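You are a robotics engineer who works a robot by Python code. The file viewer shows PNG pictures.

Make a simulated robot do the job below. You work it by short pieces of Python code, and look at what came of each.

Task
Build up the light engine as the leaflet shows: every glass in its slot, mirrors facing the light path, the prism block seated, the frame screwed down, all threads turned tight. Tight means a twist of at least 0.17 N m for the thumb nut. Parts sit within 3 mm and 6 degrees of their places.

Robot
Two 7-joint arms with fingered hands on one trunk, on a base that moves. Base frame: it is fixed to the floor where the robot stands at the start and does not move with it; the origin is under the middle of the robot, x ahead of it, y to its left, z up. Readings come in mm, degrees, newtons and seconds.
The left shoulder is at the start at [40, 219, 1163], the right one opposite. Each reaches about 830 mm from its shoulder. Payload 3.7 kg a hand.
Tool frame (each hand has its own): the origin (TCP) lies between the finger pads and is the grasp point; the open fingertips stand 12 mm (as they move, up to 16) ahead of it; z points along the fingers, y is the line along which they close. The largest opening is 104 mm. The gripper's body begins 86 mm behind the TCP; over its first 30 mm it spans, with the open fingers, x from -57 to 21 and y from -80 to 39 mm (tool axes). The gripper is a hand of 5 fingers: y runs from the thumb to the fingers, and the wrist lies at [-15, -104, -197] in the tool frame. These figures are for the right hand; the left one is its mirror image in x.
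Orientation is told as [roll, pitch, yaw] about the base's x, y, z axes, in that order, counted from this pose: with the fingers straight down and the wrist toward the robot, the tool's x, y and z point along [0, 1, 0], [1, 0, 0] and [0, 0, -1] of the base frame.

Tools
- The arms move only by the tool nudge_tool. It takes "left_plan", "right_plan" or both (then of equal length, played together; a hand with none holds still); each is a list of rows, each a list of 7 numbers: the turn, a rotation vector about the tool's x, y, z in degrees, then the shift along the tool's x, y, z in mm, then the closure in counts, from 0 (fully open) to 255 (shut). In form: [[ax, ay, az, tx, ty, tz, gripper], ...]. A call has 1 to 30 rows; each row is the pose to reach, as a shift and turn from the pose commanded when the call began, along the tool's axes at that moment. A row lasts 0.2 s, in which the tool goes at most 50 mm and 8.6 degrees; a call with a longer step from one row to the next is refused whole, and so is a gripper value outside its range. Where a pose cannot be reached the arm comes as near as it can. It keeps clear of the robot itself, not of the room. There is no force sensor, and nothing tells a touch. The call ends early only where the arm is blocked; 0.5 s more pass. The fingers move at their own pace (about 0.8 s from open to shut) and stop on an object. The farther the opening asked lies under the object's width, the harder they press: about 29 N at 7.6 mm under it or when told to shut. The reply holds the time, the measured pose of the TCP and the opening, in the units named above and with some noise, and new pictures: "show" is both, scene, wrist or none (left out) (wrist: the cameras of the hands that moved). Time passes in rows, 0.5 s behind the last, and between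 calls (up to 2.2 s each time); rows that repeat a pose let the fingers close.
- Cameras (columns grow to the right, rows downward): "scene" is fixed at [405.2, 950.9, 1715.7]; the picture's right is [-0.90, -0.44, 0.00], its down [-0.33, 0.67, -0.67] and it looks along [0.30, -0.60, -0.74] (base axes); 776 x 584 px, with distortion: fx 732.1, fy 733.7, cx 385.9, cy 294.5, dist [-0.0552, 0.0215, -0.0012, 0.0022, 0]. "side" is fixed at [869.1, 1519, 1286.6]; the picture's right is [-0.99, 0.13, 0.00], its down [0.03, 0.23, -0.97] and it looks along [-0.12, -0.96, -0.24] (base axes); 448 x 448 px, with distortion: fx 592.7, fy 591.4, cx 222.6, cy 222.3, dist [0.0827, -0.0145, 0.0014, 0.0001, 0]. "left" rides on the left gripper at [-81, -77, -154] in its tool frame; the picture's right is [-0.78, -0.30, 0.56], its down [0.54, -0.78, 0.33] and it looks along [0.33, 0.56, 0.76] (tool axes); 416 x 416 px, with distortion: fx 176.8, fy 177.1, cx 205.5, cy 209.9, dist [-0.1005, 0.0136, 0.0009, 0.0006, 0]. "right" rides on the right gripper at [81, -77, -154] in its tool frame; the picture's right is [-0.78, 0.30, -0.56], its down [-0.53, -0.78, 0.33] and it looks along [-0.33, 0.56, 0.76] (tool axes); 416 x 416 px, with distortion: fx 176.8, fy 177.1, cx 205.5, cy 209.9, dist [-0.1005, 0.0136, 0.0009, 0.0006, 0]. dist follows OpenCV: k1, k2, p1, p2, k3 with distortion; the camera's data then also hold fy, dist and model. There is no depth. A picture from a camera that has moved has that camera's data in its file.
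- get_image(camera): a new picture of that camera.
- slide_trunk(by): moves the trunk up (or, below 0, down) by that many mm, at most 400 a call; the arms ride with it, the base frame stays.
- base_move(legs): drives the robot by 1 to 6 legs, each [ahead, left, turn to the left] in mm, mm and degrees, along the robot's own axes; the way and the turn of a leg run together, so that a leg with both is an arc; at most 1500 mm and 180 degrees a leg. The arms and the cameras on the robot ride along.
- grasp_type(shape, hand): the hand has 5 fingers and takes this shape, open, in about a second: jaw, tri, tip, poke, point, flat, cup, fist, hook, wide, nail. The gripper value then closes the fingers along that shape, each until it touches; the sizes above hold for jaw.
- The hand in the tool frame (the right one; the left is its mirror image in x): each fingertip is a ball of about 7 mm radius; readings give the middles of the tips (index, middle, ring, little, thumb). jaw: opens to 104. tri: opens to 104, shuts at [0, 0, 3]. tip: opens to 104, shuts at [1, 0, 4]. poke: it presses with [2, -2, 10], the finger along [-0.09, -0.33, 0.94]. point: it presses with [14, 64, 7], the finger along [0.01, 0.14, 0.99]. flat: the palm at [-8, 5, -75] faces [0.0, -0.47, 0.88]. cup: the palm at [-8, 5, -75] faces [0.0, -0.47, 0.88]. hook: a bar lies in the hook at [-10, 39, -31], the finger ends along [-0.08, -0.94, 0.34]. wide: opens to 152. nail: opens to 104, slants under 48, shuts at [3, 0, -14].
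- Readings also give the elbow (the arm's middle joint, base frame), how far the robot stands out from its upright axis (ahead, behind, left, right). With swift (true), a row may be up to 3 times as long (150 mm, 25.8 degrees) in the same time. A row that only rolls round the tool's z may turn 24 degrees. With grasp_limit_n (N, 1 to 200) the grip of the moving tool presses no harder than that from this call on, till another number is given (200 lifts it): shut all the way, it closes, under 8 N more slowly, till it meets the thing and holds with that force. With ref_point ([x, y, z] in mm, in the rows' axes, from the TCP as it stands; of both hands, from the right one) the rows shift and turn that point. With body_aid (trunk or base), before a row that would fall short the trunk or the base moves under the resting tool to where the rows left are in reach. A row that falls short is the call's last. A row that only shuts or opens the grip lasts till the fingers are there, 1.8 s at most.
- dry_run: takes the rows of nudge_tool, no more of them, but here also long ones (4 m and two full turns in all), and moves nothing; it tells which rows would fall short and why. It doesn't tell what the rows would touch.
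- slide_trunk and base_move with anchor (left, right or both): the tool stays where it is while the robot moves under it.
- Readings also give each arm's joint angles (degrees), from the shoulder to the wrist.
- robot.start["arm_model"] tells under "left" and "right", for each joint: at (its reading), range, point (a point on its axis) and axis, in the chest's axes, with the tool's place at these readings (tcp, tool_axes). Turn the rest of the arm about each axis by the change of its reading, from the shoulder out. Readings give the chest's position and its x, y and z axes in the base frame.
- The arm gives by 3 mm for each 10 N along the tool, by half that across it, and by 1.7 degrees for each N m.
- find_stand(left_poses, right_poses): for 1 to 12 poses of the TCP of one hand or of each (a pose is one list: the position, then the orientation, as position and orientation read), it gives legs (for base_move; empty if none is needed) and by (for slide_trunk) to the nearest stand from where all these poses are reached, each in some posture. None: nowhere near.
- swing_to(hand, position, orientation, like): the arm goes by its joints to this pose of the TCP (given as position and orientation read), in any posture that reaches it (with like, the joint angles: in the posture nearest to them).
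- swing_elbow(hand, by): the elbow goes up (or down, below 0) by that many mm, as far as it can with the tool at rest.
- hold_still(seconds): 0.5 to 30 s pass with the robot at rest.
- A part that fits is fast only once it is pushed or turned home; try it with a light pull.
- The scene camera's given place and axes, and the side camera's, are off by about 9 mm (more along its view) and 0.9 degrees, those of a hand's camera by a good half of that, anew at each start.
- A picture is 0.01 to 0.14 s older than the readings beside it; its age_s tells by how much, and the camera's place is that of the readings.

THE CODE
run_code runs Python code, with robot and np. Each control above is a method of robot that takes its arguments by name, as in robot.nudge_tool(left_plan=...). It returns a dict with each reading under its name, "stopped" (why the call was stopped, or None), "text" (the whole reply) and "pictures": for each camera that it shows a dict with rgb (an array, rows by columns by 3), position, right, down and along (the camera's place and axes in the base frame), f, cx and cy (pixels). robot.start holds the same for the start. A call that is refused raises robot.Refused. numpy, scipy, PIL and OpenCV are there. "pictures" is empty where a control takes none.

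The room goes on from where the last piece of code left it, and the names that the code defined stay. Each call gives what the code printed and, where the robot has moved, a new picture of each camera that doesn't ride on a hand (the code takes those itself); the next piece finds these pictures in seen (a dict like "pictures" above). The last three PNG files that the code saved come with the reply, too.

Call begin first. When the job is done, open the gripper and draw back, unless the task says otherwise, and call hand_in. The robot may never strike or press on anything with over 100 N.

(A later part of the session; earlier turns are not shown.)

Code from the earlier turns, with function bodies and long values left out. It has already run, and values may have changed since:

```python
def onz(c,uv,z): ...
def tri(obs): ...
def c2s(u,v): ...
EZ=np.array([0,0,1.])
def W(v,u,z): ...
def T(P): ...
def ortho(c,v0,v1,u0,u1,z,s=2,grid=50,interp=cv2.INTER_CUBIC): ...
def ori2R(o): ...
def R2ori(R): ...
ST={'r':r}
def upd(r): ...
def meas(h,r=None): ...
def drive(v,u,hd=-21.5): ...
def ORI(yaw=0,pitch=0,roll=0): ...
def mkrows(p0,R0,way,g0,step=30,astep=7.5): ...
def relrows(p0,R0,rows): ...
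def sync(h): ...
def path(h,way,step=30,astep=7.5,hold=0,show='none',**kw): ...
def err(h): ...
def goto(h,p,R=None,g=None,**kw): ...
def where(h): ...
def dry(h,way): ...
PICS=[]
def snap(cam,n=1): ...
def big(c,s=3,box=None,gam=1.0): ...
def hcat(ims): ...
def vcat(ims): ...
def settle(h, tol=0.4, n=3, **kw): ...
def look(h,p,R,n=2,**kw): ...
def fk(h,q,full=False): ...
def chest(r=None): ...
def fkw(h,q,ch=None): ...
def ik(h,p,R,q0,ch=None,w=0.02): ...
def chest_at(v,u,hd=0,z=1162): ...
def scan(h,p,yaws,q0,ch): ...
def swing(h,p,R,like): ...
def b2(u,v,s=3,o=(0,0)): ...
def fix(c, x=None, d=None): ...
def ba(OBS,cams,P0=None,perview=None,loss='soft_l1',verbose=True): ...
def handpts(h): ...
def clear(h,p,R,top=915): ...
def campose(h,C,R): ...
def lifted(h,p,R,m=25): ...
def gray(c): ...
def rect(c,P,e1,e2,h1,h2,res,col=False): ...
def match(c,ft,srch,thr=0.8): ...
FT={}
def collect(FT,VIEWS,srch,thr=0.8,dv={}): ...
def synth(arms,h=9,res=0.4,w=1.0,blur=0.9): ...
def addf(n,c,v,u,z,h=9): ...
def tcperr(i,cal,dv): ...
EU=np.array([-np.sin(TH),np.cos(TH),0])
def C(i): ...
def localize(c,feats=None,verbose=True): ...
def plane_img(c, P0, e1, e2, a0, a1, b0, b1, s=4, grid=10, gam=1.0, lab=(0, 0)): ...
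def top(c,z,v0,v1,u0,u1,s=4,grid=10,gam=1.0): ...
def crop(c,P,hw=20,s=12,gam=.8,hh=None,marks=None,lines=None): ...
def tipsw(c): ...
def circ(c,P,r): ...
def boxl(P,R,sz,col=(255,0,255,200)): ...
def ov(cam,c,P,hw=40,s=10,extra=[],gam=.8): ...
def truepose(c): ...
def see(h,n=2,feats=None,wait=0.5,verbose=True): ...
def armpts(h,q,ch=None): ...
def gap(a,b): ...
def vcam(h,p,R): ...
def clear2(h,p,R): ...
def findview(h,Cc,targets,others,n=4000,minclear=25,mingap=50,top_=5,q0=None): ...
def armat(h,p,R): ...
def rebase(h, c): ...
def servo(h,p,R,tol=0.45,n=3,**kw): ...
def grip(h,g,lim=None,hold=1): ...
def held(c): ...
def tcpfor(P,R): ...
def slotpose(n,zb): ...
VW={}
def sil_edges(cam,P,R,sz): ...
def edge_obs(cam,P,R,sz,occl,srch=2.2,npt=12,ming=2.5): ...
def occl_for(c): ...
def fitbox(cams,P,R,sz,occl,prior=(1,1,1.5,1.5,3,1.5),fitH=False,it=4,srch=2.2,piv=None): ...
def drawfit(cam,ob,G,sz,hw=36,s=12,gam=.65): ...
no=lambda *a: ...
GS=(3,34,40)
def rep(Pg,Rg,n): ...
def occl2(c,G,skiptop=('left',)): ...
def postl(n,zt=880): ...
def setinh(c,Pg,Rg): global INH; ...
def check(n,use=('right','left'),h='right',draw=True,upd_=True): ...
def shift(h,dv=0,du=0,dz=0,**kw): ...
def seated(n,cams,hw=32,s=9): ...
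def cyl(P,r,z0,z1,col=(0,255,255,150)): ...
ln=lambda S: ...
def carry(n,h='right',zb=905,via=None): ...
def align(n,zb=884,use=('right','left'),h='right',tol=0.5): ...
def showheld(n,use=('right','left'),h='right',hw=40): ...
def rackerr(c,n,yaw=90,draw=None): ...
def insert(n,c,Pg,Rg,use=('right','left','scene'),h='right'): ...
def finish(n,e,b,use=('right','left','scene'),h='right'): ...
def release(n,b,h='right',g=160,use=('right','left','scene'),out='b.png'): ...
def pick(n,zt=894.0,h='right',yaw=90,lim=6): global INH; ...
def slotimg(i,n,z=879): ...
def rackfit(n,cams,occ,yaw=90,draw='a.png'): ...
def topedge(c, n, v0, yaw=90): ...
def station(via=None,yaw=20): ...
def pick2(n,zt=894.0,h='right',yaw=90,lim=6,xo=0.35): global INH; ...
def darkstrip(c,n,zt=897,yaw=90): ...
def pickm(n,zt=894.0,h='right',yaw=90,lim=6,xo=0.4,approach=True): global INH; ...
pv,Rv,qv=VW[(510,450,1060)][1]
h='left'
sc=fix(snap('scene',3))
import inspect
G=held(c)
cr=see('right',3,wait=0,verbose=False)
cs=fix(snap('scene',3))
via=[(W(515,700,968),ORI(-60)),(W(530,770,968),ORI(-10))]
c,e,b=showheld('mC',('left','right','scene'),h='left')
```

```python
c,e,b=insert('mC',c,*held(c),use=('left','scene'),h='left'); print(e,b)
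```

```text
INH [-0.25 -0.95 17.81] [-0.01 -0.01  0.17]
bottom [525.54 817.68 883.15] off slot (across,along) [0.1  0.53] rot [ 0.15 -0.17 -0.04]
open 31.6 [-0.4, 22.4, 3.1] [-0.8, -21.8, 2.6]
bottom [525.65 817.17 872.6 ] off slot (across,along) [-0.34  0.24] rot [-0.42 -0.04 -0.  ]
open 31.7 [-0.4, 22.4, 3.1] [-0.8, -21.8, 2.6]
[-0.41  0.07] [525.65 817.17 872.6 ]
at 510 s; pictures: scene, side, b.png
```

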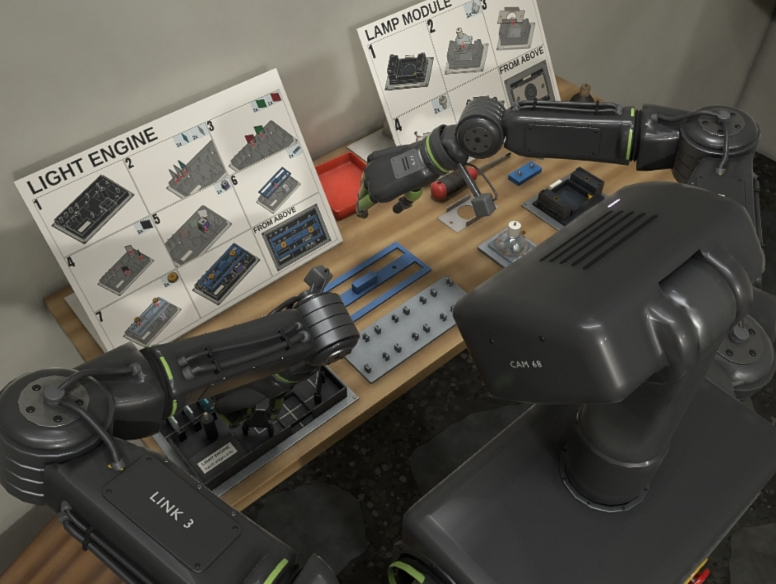

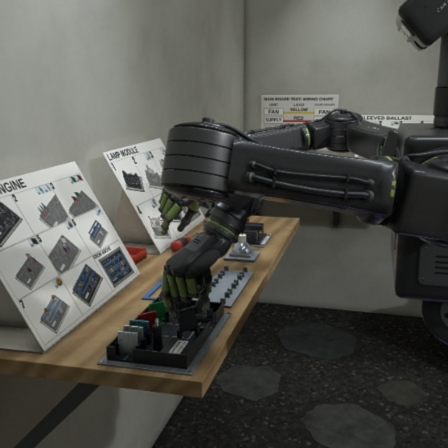

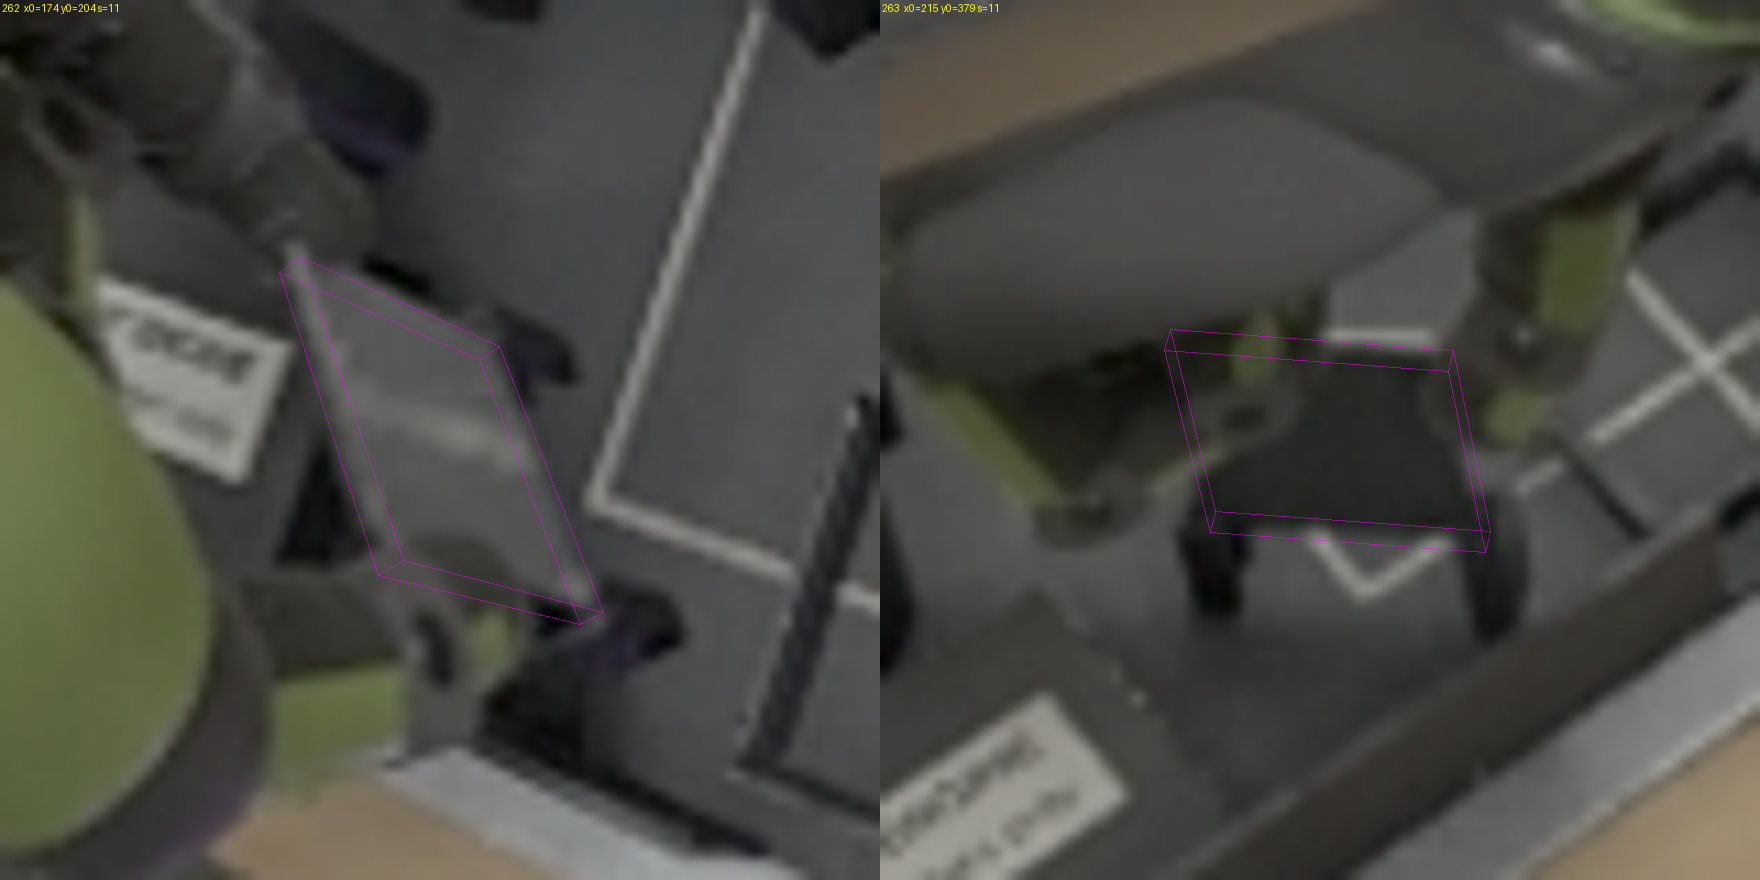

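```python
c,e,b=finish('mC',e,b,use=('left','scene'),h='left'); print(e,b)
```

```text
bottom [524.28 817.76 858.75] off slot (across,along) [ 1.05 -0.3 ] rot [-0.34 -0.01 -0.03]
open 30.2 [-0.4, 22.4, 3.1] [0.0, -22.9, 3.6]
[ 0.96 -0.52] [524.28 817.76 858.75]
at 513 s; pictures: scene, side, a.png
```

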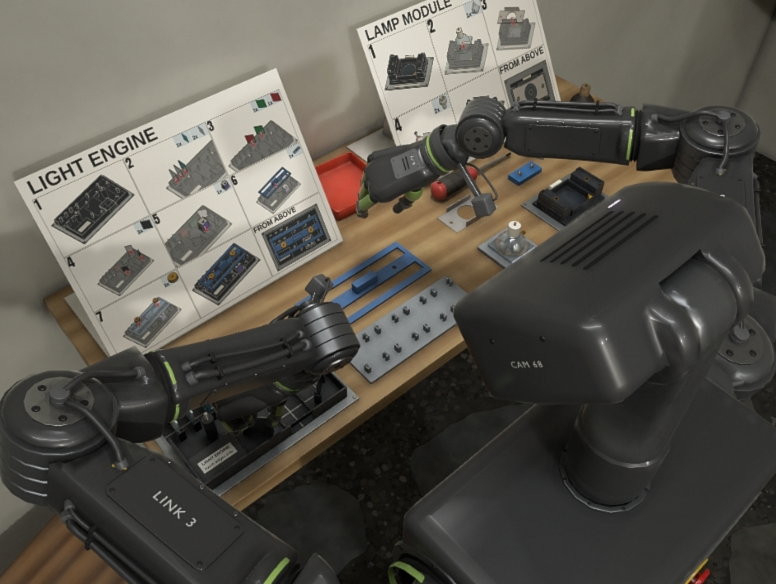

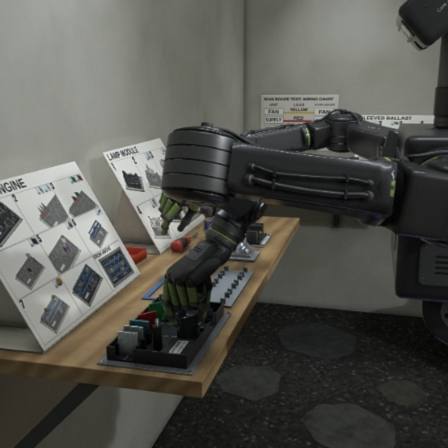

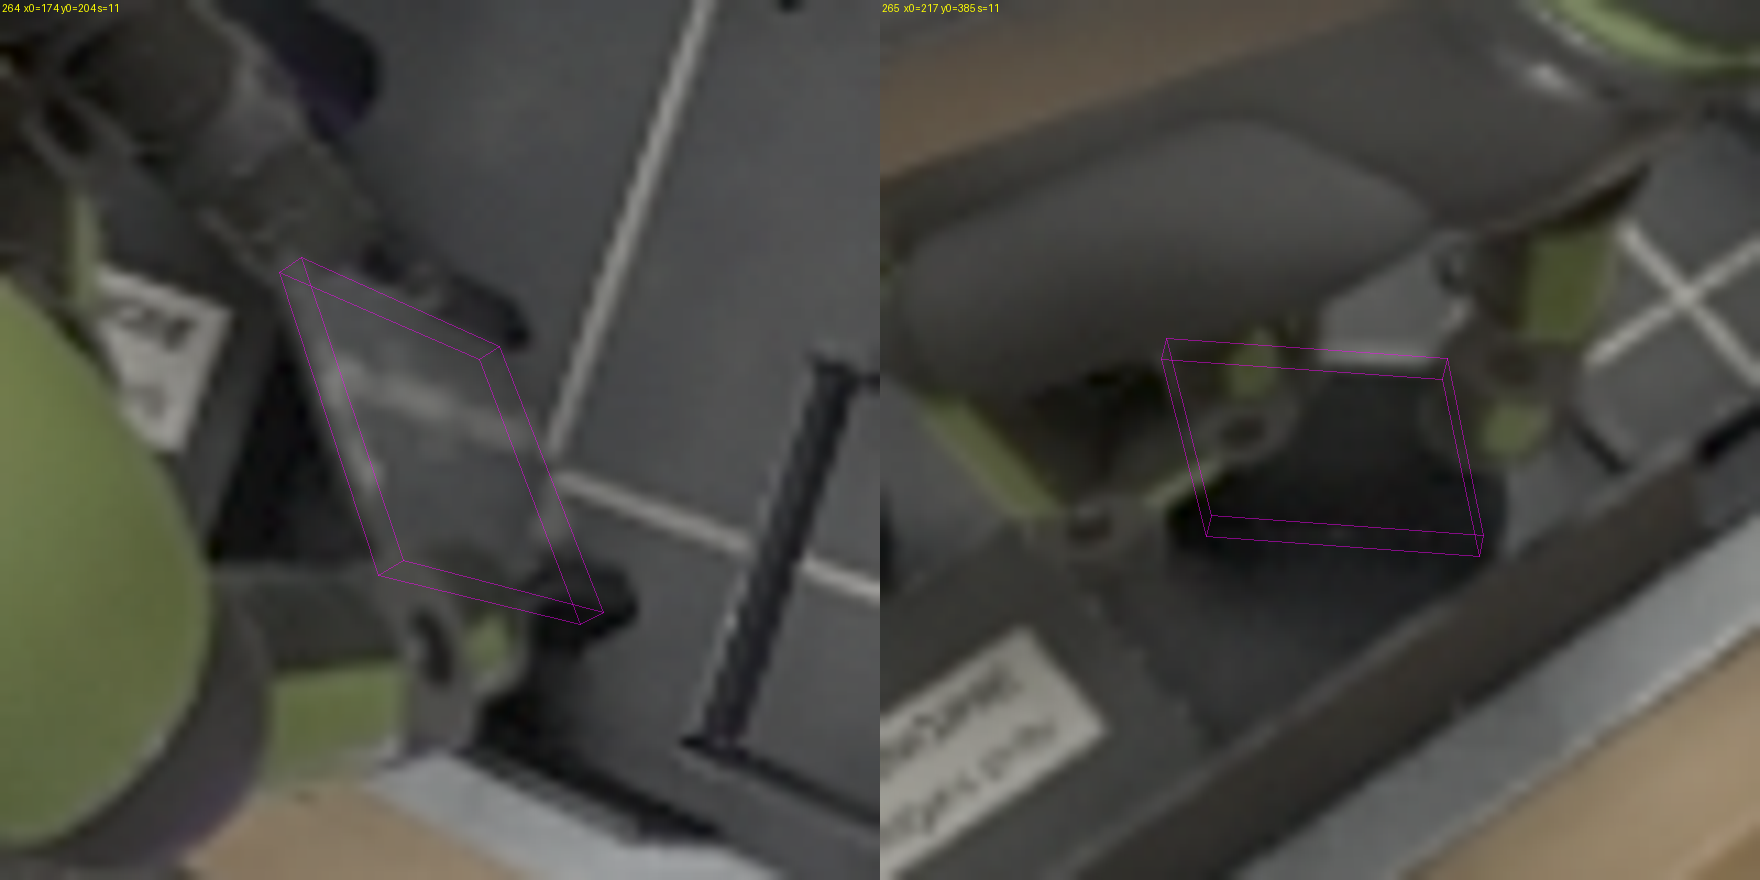

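```python
release('mC',b,h='left',use=('left','scene'))
```

```text
grip 160 35.7 [0.6, 25.4, 3.3] [0.4, -26.8, 4.0]
at 518 s; pictures: scene, side, b.png
```

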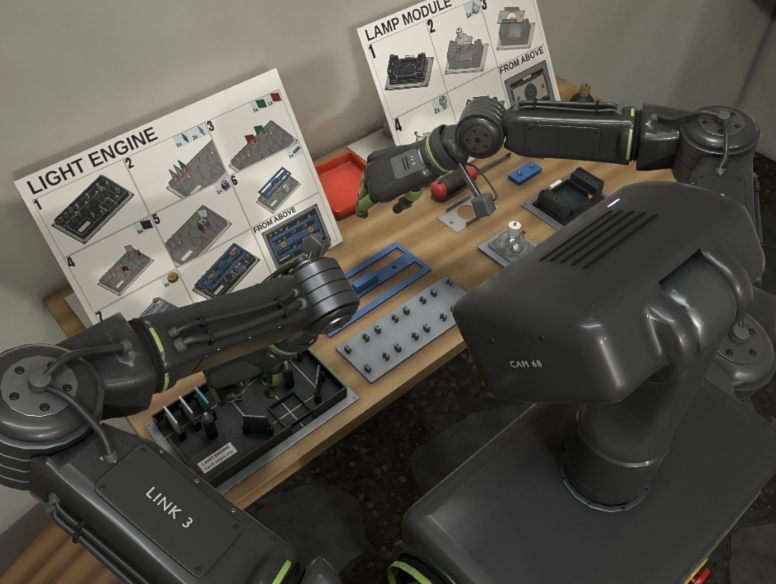

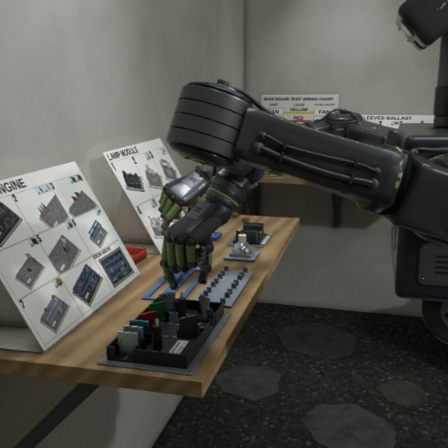

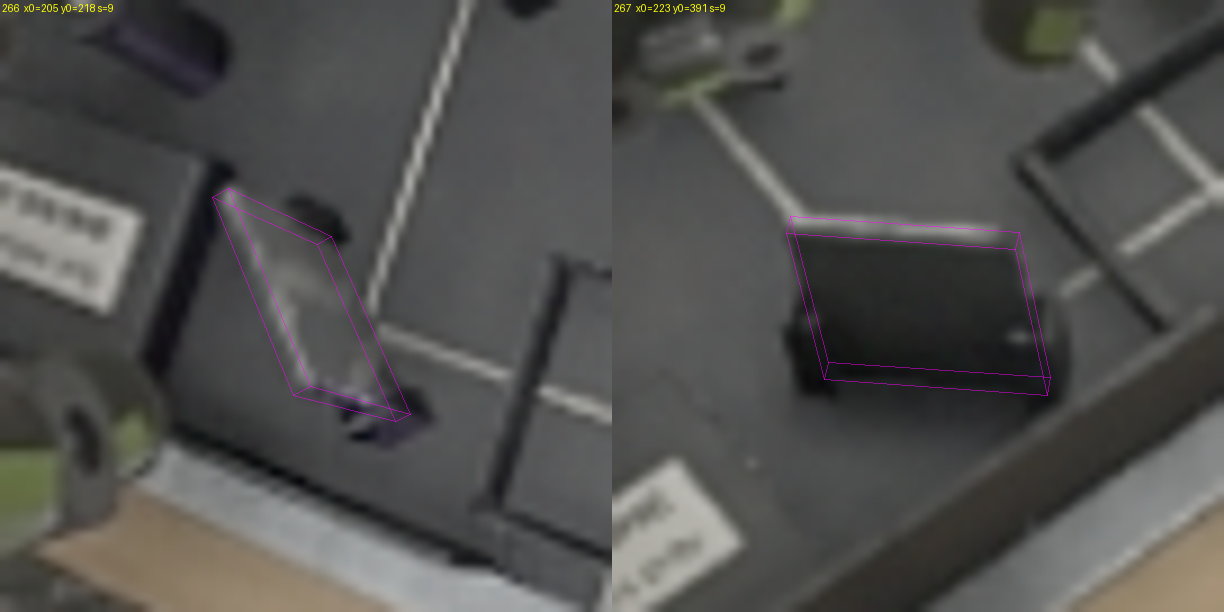

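```python
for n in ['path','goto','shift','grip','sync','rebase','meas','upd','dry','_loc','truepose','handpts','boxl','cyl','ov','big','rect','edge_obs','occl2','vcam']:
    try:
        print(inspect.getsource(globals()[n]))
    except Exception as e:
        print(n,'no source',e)
print({k:T(v).round(1).tolist() if np.size(v)==3 else type(v) for k,v in FT.items()})
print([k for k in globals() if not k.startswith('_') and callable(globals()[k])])
```

```text
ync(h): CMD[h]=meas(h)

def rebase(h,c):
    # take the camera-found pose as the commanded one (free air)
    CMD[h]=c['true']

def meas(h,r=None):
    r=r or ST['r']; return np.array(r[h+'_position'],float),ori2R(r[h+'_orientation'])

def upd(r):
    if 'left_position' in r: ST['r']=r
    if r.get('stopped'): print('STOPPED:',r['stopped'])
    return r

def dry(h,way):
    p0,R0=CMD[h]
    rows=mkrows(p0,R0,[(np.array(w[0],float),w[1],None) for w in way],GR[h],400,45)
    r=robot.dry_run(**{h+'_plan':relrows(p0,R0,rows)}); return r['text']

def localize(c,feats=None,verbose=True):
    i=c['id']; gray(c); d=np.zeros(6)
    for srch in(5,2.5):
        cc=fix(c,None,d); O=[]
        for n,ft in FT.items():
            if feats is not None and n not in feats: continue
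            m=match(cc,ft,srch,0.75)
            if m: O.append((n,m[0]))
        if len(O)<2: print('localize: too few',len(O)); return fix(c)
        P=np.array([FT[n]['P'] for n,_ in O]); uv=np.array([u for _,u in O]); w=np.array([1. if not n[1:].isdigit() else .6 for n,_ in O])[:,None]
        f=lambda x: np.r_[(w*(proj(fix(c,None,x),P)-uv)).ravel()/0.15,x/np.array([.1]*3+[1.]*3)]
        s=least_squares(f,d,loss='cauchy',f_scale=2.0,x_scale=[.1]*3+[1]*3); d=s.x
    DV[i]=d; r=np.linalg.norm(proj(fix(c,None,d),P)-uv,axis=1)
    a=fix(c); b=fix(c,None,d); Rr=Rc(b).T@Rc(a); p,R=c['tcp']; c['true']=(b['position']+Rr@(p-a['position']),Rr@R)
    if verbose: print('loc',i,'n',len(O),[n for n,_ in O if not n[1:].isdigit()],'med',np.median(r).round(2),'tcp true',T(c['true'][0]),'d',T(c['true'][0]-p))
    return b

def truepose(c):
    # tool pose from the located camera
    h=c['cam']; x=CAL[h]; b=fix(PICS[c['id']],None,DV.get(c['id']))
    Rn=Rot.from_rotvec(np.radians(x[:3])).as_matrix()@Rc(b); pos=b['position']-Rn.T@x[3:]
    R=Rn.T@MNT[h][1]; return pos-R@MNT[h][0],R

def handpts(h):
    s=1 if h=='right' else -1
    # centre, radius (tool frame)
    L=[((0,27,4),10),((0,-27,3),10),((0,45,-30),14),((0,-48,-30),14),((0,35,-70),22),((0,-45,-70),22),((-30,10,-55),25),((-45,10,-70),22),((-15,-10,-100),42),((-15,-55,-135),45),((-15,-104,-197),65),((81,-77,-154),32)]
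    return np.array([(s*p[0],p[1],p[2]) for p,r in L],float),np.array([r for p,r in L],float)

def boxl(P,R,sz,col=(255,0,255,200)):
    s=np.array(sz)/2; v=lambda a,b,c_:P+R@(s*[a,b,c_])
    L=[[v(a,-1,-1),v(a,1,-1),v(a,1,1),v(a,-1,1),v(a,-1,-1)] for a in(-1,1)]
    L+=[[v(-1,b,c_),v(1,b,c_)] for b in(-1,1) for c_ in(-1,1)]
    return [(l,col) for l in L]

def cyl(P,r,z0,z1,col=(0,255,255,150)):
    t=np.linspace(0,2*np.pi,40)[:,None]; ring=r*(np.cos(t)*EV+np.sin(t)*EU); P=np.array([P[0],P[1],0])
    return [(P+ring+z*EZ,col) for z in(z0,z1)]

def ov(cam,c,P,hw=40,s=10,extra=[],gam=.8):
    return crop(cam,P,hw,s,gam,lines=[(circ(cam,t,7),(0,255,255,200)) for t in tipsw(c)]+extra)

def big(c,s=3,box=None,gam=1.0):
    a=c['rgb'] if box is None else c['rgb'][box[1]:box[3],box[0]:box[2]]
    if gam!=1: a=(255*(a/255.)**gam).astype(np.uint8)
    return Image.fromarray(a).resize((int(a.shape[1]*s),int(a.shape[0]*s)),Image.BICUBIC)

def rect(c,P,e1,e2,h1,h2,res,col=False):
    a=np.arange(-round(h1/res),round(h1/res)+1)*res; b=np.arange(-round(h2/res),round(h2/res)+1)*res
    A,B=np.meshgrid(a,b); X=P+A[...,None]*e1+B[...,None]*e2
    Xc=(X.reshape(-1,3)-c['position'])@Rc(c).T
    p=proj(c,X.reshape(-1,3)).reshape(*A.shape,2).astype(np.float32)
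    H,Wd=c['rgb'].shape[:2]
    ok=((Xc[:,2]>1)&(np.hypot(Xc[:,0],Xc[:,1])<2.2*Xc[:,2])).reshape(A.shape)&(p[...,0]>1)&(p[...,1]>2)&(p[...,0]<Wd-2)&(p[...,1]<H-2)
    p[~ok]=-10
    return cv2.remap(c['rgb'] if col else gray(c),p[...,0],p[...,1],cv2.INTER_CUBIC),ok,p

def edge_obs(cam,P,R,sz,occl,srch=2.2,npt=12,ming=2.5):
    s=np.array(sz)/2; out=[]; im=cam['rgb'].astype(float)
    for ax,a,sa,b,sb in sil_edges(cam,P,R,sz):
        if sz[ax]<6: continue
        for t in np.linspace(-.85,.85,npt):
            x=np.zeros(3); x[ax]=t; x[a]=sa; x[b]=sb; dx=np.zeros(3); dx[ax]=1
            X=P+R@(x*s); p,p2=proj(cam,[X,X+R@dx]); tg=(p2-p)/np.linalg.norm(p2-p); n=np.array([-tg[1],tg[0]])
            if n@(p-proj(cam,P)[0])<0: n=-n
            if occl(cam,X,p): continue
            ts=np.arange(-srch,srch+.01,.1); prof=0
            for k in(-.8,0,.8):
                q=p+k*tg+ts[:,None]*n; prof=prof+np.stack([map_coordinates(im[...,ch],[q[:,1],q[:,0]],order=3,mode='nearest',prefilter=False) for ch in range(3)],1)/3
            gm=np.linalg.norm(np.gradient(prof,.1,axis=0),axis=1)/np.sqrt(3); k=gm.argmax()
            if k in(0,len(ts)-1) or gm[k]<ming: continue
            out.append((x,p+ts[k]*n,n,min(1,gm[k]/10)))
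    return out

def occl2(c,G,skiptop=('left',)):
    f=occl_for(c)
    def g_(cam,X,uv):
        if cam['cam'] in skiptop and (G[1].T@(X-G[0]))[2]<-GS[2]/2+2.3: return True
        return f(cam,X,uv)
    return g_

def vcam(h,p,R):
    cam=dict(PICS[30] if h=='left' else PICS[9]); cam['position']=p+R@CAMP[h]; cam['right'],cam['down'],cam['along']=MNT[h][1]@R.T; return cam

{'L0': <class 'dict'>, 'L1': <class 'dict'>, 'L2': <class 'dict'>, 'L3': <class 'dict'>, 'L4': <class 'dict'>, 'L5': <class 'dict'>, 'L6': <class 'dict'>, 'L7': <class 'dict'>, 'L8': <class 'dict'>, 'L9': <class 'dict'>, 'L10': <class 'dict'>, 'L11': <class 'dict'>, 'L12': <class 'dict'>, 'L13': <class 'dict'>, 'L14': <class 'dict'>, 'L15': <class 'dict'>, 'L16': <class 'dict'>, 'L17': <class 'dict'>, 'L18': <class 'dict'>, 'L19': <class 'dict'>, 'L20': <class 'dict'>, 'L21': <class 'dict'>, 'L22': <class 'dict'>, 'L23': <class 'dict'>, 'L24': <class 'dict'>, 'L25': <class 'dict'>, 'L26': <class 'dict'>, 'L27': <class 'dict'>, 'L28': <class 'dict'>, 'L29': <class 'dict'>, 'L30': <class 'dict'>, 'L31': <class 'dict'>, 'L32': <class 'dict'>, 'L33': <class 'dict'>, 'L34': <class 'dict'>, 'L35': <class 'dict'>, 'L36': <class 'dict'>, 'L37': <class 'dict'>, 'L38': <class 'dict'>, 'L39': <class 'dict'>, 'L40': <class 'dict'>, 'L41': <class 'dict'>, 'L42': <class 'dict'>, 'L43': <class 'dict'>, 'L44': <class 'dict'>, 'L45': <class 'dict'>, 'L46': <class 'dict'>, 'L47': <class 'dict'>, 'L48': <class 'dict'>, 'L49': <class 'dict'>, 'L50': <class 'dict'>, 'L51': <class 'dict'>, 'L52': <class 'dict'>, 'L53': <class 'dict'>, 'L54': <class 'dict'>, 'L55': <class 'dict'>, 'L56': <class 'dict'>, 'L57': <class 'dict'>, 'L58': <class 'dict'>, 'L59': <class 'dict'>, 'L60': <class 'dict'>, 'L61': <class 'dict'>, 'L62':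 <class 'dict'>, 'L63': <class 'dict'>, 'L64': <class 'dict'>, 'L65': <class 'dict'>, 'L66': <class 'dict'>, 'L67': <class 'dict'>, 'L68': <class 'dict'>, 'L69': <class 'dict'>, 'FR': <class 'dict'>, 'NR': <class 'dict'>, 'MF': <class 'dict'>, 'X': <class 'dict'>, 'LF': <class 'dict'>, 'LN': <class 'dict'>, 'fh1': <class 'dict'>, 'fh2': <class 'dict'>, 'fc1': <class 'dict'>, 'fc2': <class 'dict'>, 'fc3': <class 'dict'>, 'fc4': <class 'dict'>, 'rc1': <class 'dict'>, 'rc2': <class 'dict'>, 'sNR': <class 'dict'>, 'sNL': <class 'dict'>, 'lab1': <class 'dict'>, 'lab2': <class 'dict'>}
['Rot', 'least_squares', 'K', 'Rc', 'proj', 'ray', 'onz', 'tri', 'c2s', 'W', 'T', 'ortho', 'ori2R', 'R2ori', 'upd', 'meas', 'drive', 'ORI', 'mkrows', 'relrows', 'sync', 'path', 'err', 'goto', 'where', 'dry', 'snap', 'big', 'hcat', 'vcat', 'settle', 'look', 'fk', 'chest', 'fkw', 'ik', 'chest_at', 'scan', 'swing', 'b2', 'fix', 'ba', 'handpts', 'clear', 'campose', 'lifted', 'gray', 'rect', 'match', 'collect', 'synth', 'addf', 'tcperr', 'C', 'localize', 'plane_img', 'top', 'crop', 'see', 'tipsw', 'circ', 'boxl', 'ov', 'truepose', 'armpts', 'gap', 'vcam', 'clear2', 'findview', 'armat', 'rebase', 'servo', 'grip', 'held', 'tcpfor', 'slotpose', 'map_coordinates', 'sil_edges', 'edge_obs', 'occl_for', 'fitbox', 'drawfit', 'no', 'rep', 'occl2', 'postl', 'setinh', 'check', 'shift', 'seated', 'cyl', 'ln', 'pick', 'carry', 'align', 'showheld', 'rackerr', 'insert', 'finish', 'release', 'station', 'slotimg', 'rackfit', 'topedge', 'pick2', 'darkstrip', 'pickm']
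at 518 s; pictures: none, as the robot has not moved
```

```python
print(FT['L0'].keys(), T(FT['L0']['P']))
for i,c_ in enumerate(PICS[:45]): print(i,c_['cam'],T(c_['position']).round(0),T(c_['along']).round(2))
```

```text
dict_keys(['P', 'e1', 'e2', 'h', 'res', 'tpl']) [ 885.78  809.68 1098.3 ]
0 right [ 480.  532. 1116.] [ 0.56 -0.33 -0.76]
1 right [ 480.  532. 1116.] [ 0.56 -0.33 -0.76]
2 right [ 480.  532. 1116.] [ 0.56 -0.33 -0.76]
3 right [ 480.  532. 1116.] [ 0.56 -0.33 -0.76]
4 right [ 480.  532. 1116.] [ 0.56 -0.33 -0.76]
5 side [ 226. 1735. 1287.] [ 0.25 -0.94 -0.24]
6 right [ 483.  563. 1156.] [ 0.56 -0.33 -0.76]
7 scene [  13. 1034. 1716.] [ 0.5  -0.44 -0.74]
8 right [ 479.  663. 1101.] [ 0.55 -0.33 -0.76]
9 right [ 510.  774. 1102.] [ 0.55 -0.33 -0.76]
10 right [ 569.  770. 1102.] [ 0.27 -0.59 -0.76]
11 right [ 509.  794. 1101.] [ 0.65 -0.01 -0.76]
12 right [ 490.  745. 1101.] [ 0.53  0.37 -0.76]
13 right [ 486.  605. 1102.] [ 0.33  0.55 -0.76]
14 right [ 477.  484. 1094.] [ 0.33  0.55 -0.76]
15 right [ 470.  447. 1103.] [ 0.56  0.32 -0.76]
16 right [ 598.  481. 1106.] [ 0.05 -0.65 -0.76]
17 right [ 557.  543. 1049.] [ 0.71 -0.62 -0.32]
18 right [ 537.  603. 1059.] [ 0.93 -0.01 -0.38]
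19 right [ 556.  743. 1046.] [ 0.67 -0.66 -0.33]
20 right [ 586.  783. 1058.] [ 0.53 -0.72 -0.44]
21 right [ 515.  764. 1060.] [ 0.92 -0.02 -0.38]
22 right [ 495.  702. 1142.] [ 0.34  0.05 -0.94]
23 right [ 517.  603. 1141.] [ 0.18  0.36 -0.92]
24 right [ 476.  662. 1108.] [ 0.35  0.66 -0.66]
25 right [ 557.  641. 1132.] [ 0.32 -0.28 -0.9 ]
26 right [ 657.  643. 1130.] [ 0.58 -0.68 -0.44]
27 scene [  13. 1034. 1716.] [ 0.5  -0.44 -0.74]
28 side [ 226. 1735. 1287.] [ 0.25 -0.94 -0.24]
29 left [ 513.  881. 1112.] [ 0.55  0.33 -0.76]
30 left [ 573.  863. 1109.] [ 0.26  0.59 -0.76]
31 left [ 593.  821. 1051.] [ 0.52  0.73 -0.45]
32 left [ 551.  853. 1062.] [ 0.92  0.02 -0.39]
33 left [ 535.  761. 1052.] [ 0.66  0.67 -0.33]
34 left [ 495.  823. 1111.] [ 0.63 -0.16 -0.76]
35 left [ 464.  781. 1111.] [ 0.33 -0.56 -0.76]
36 left [ 493.  741. 1144.] [ 0.18 -0.36 -0.92]
37 left [ 515.  641. 1112.] [ 0.56 -0.31 -0.77]
38 left [ 494.  562. 1111.] [ 0.65  0.01 -0.76]
39 left [ 554.  561. 1050.] [ 0.8   0.49 -0.33]
40 left [ 584.  542. 1110.] [ 0.31  0.57 -0.76]
41 left [ 551.  702. 1134.] [ 0.31  0.28 -0.91]
42 left [ 682.  641. 1050.] [ 0.35  0.85 -0.39]
43 left [ 714.  720. 1131.] [ 0.4   0.88 -0.27]
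44 right [ 431.  484. 1092.] [ 0.33  0.55 -0.76]
at 518 s; pictures: none, as the robot has not moved
```

```python
e1=FT['L0']['e1']; e2=FT['L0']['e2']; print(T(e1),T(e2))
P0=W(822.5,0,989); 
up=-e2 if e2[2]<0 else e2
hcat([plane_img(C(18),P0,-EU,up,-720,-440,-170,10,3.4,0),plane_img(C(21),P0,-EU,up,-930,-650,-170,10,3.4,0)]).save('a.png')
hcat([big(C(26),2.3),big(C(16),2.3)]).save('b.png')
```

```text
[ 0. -1.  0.] [-0.5  -0.   -0.87]
at 518 s; pictures: a.png, b.png
```

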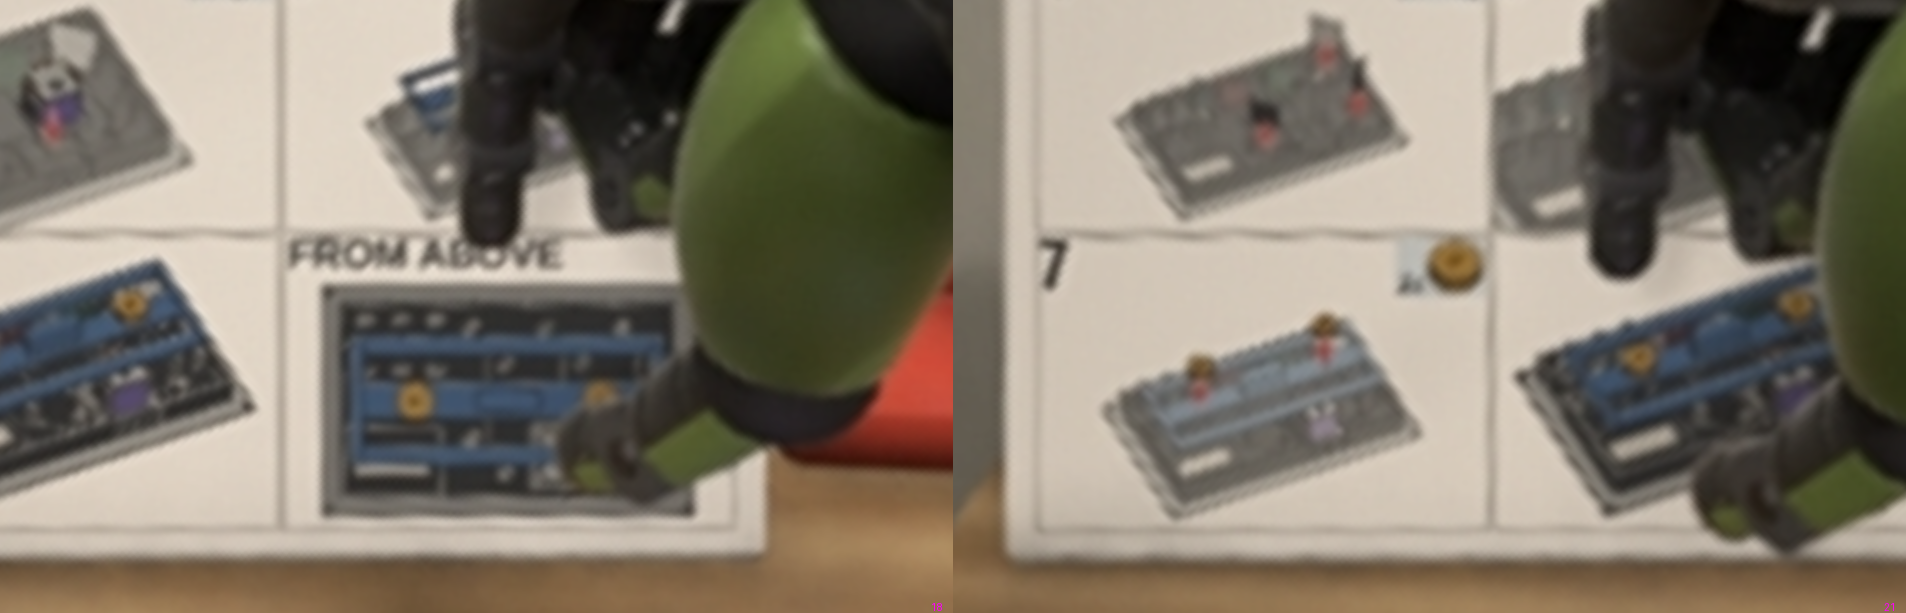

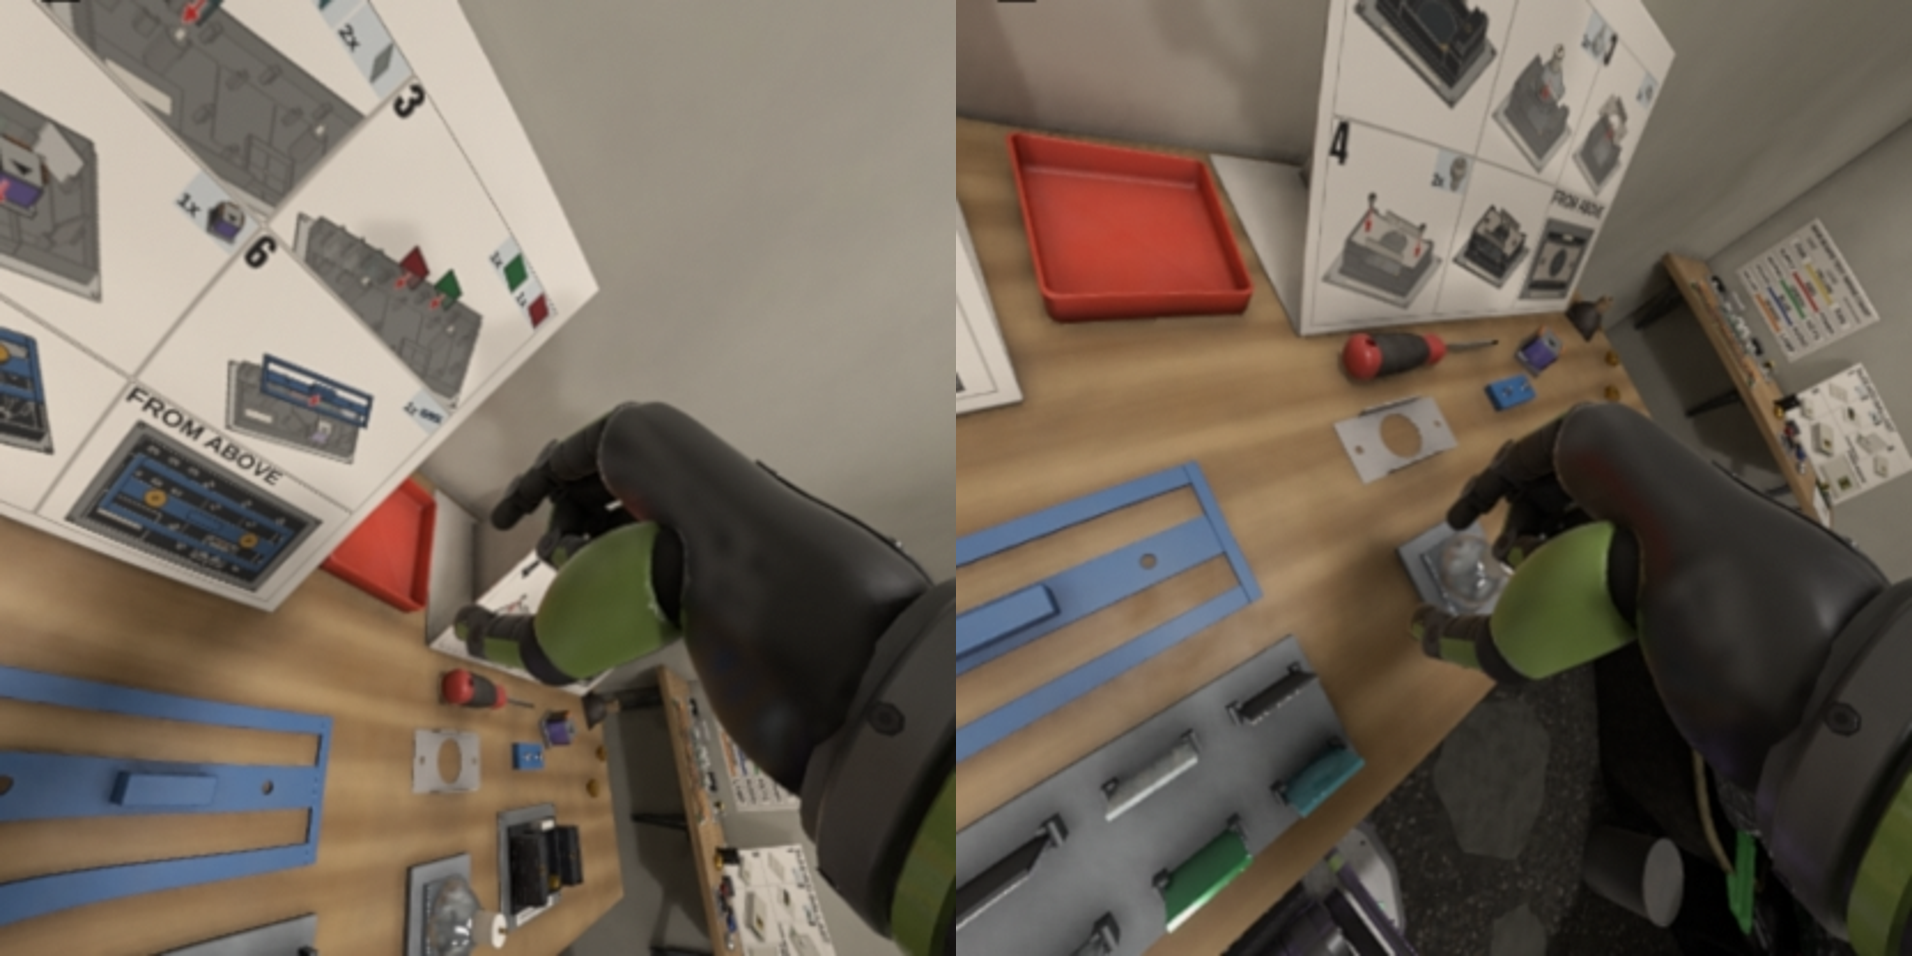

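```python
print('tub',T(onz(C(16),[(1605-956)/2.3,860/2.3],0)),T(onz(C(16),[(1665-956)/2.3,880/2.3],300)))
print({k:v for k,v in ST['r'].items() if 'stand' in k or 'robot' in k or 'trunk' in k or 'chest' in k})
path('left',[(W(520,825,1000),ORI(40)),(W(370,980,1060),ORI(0))],step=35); where('left')
path('right',[(W(650,476,1020),ORI(60,-5,-15)),(W(380,470,1070),ORI(10))],step=35); where('right')
```

```text
tub [[-802.01 -349.81    0.  ]] [[-675.54 -280.14  300.  ]]
{'trunk travel left (down, up)': [-379.0, 92.0], 'robot x, y, heading': [363.6, 643.6, -22.4], 'stands out': [614.0, 357.0, 369.0, 558.0], 'chest position': [364.6, 640.1, 1142.3], 'chest axes': [[0.9266, -0.3761, -0.0022], [0.3761, 0.9266, 0.0013], [0.0016, -0.002, 1.0]]}
left T [ 437.58  912.76 1034.2 ] ori [ 0.1  -0.2  17.85] open 35.7 err [ 67.58 -67.24 -25.8 ] [ 0.13 -0.18 17.85] q [122.6, 51.5, -99.5, 144.1, 79.6, -95.2, 107.4] elb [ 310. 1186. 1258.]
right T [ 416.15  471.03 1059.9 ] ori [-1.7  -1.8  16.75] open 38.6 err [ 36.15   1.03 -10.1 ] [-1.24 -2.15  6.72] q [128.8, 87.3, -97.3, 144.1, 89.7, -78.7, 42.3] elb [ 164.  198. 1164.]
at 523 s; pictures: scene, side
```

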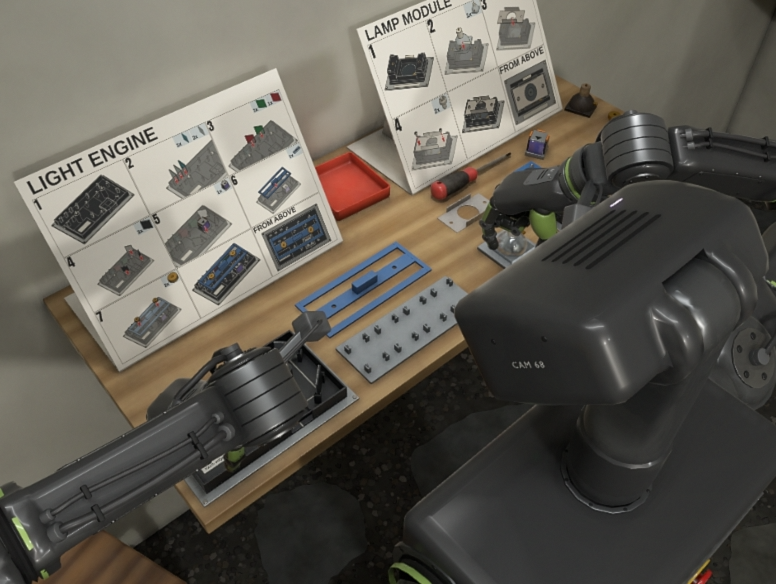

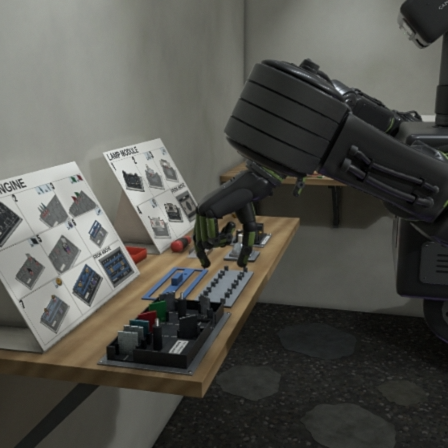

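```python
sync('left'); sync('right')
cs=fix(snap('scene',3)); cd=fix(snap('side',3))
print('shelf',T(onz(cd,[(240,180),(370,182)],851)))
c16=C(16); print('shelf2',T(onz(c16,[((1672-956)/2.3,262/2.3),((1790-956)/2.3,470/2.3)],851)))
print('prism',T(onz(cs,[(537,150)],860)),'nut',T(onz(cs,[(615,114)],858)),'stamp',T(onz(cs,[(581,105)],858)))
big(cs,5,(470,60,650,200)).save('a.png')
```

```text
shelf [[ 821.82 -826.13  851.  ]
 [ 261.86 -983.69  851.  ]]
shelf2 [[  913.79  -992.24   851.  ]
 [  193.75 -1000.25   851.  ]]
prism [[697.26  55.13 860.  ]] nut [[ 675.78 -163.26  858.  ]] stamp [[ 742.03 -135.18  858.  ]]
at 523 s; pictures: a.png
```

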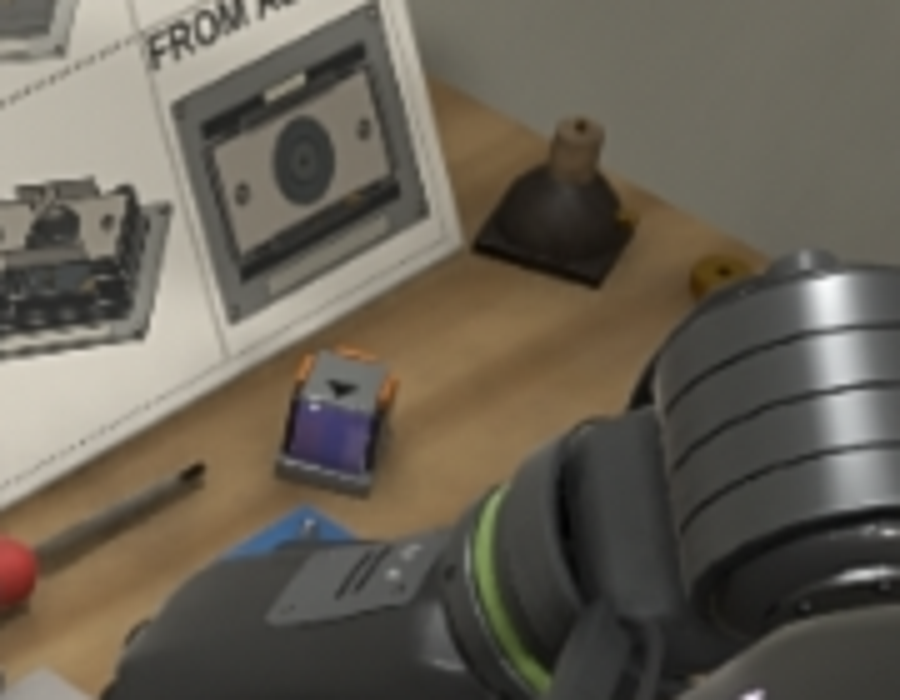

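```python
drive(85,200,-22.35); sync('left'); sync('right'); where('left'); where('right')
```

```text
robot at [ 87.25 200.65   0.  ] -21.6
left T [ 434.06  380.65 1033.9 ] ori [ 0.2   0.   17.95] open 35.7 err [0. 0. 0.] [0. 0. 0.] q [123.5, 51.3, -100.8, 144.1, 79.6, -94.4, 107.5] elb [ 305.  654. 1258.]
right T [ 414.26  -61.38 1060.5 ] ori [-1.8  -1.7  16.95] open 38.6 err [0. 0. 0.] [0. 0. 0.] q [128.8, 87.2, -97.2, 144.1, 89.8, -78.8, 42.3] elb [ 160. -339. 1163.]
at 526 s; pictures: scene, side
```

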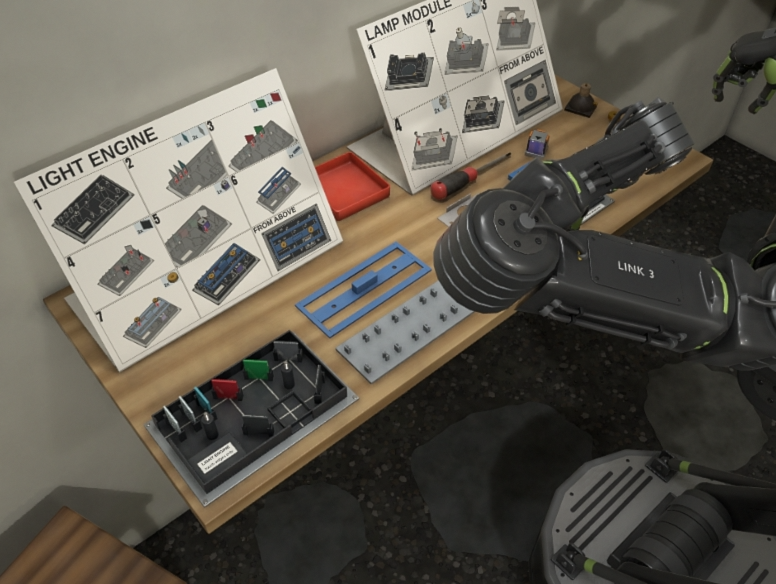

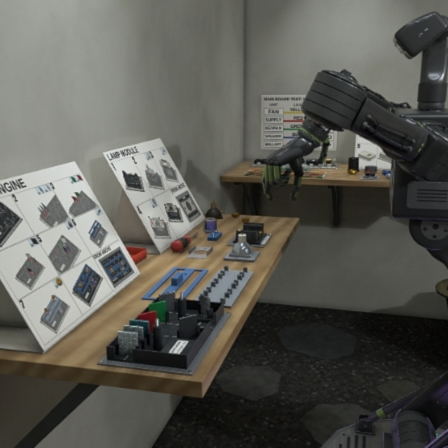

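```python
h='right'
V=[(W(600,-30,1000),ORI(0)),(W(650,-50,975),ORI(-30)),(W(660,-30,975),ORI(30)),(W(660,-30,975),ORI(80))]
print(dry(h,V)); print([round(clear2(h,*v)) for v in V])
S1=[]
for v in V:
    goto(h,*v,step=35); upd(robot.hold_still(seconds=.5)); S1.append(snap(h,3)['id'])
where(h)
hcat([big(C(i),2.3) for i in S1[:2]]).save('a.png'); hcat([big(C(i),2.3) for i in S1[2:]]).save('b.png')
```

```text
every row is in reach
right fingertips at the last pose, as now bent (base frame): [[613.0, -257.0, 971.0], [604.0, -288.0, 1022.0], [616.0, -299.0, 1030.0], [624.0, -306.0, 1037.0], [584.0, -303.0, 972.0]]
[71, 46, 46, 46]
right T [659.24 -31.59 974.9 ] ori [ 0.3  -0.2  79.95] open 38.6 err [-0.76 -1.59 -0.1 ] [ 0.25  0.26 -0.05] q [92.5, 43.4, -89.0, 64.3, 122.9, -74.4, -62.3] elb [ 374. -222. 1157.]
at 535 s; pictures: scene, side, a.png, b.png
```

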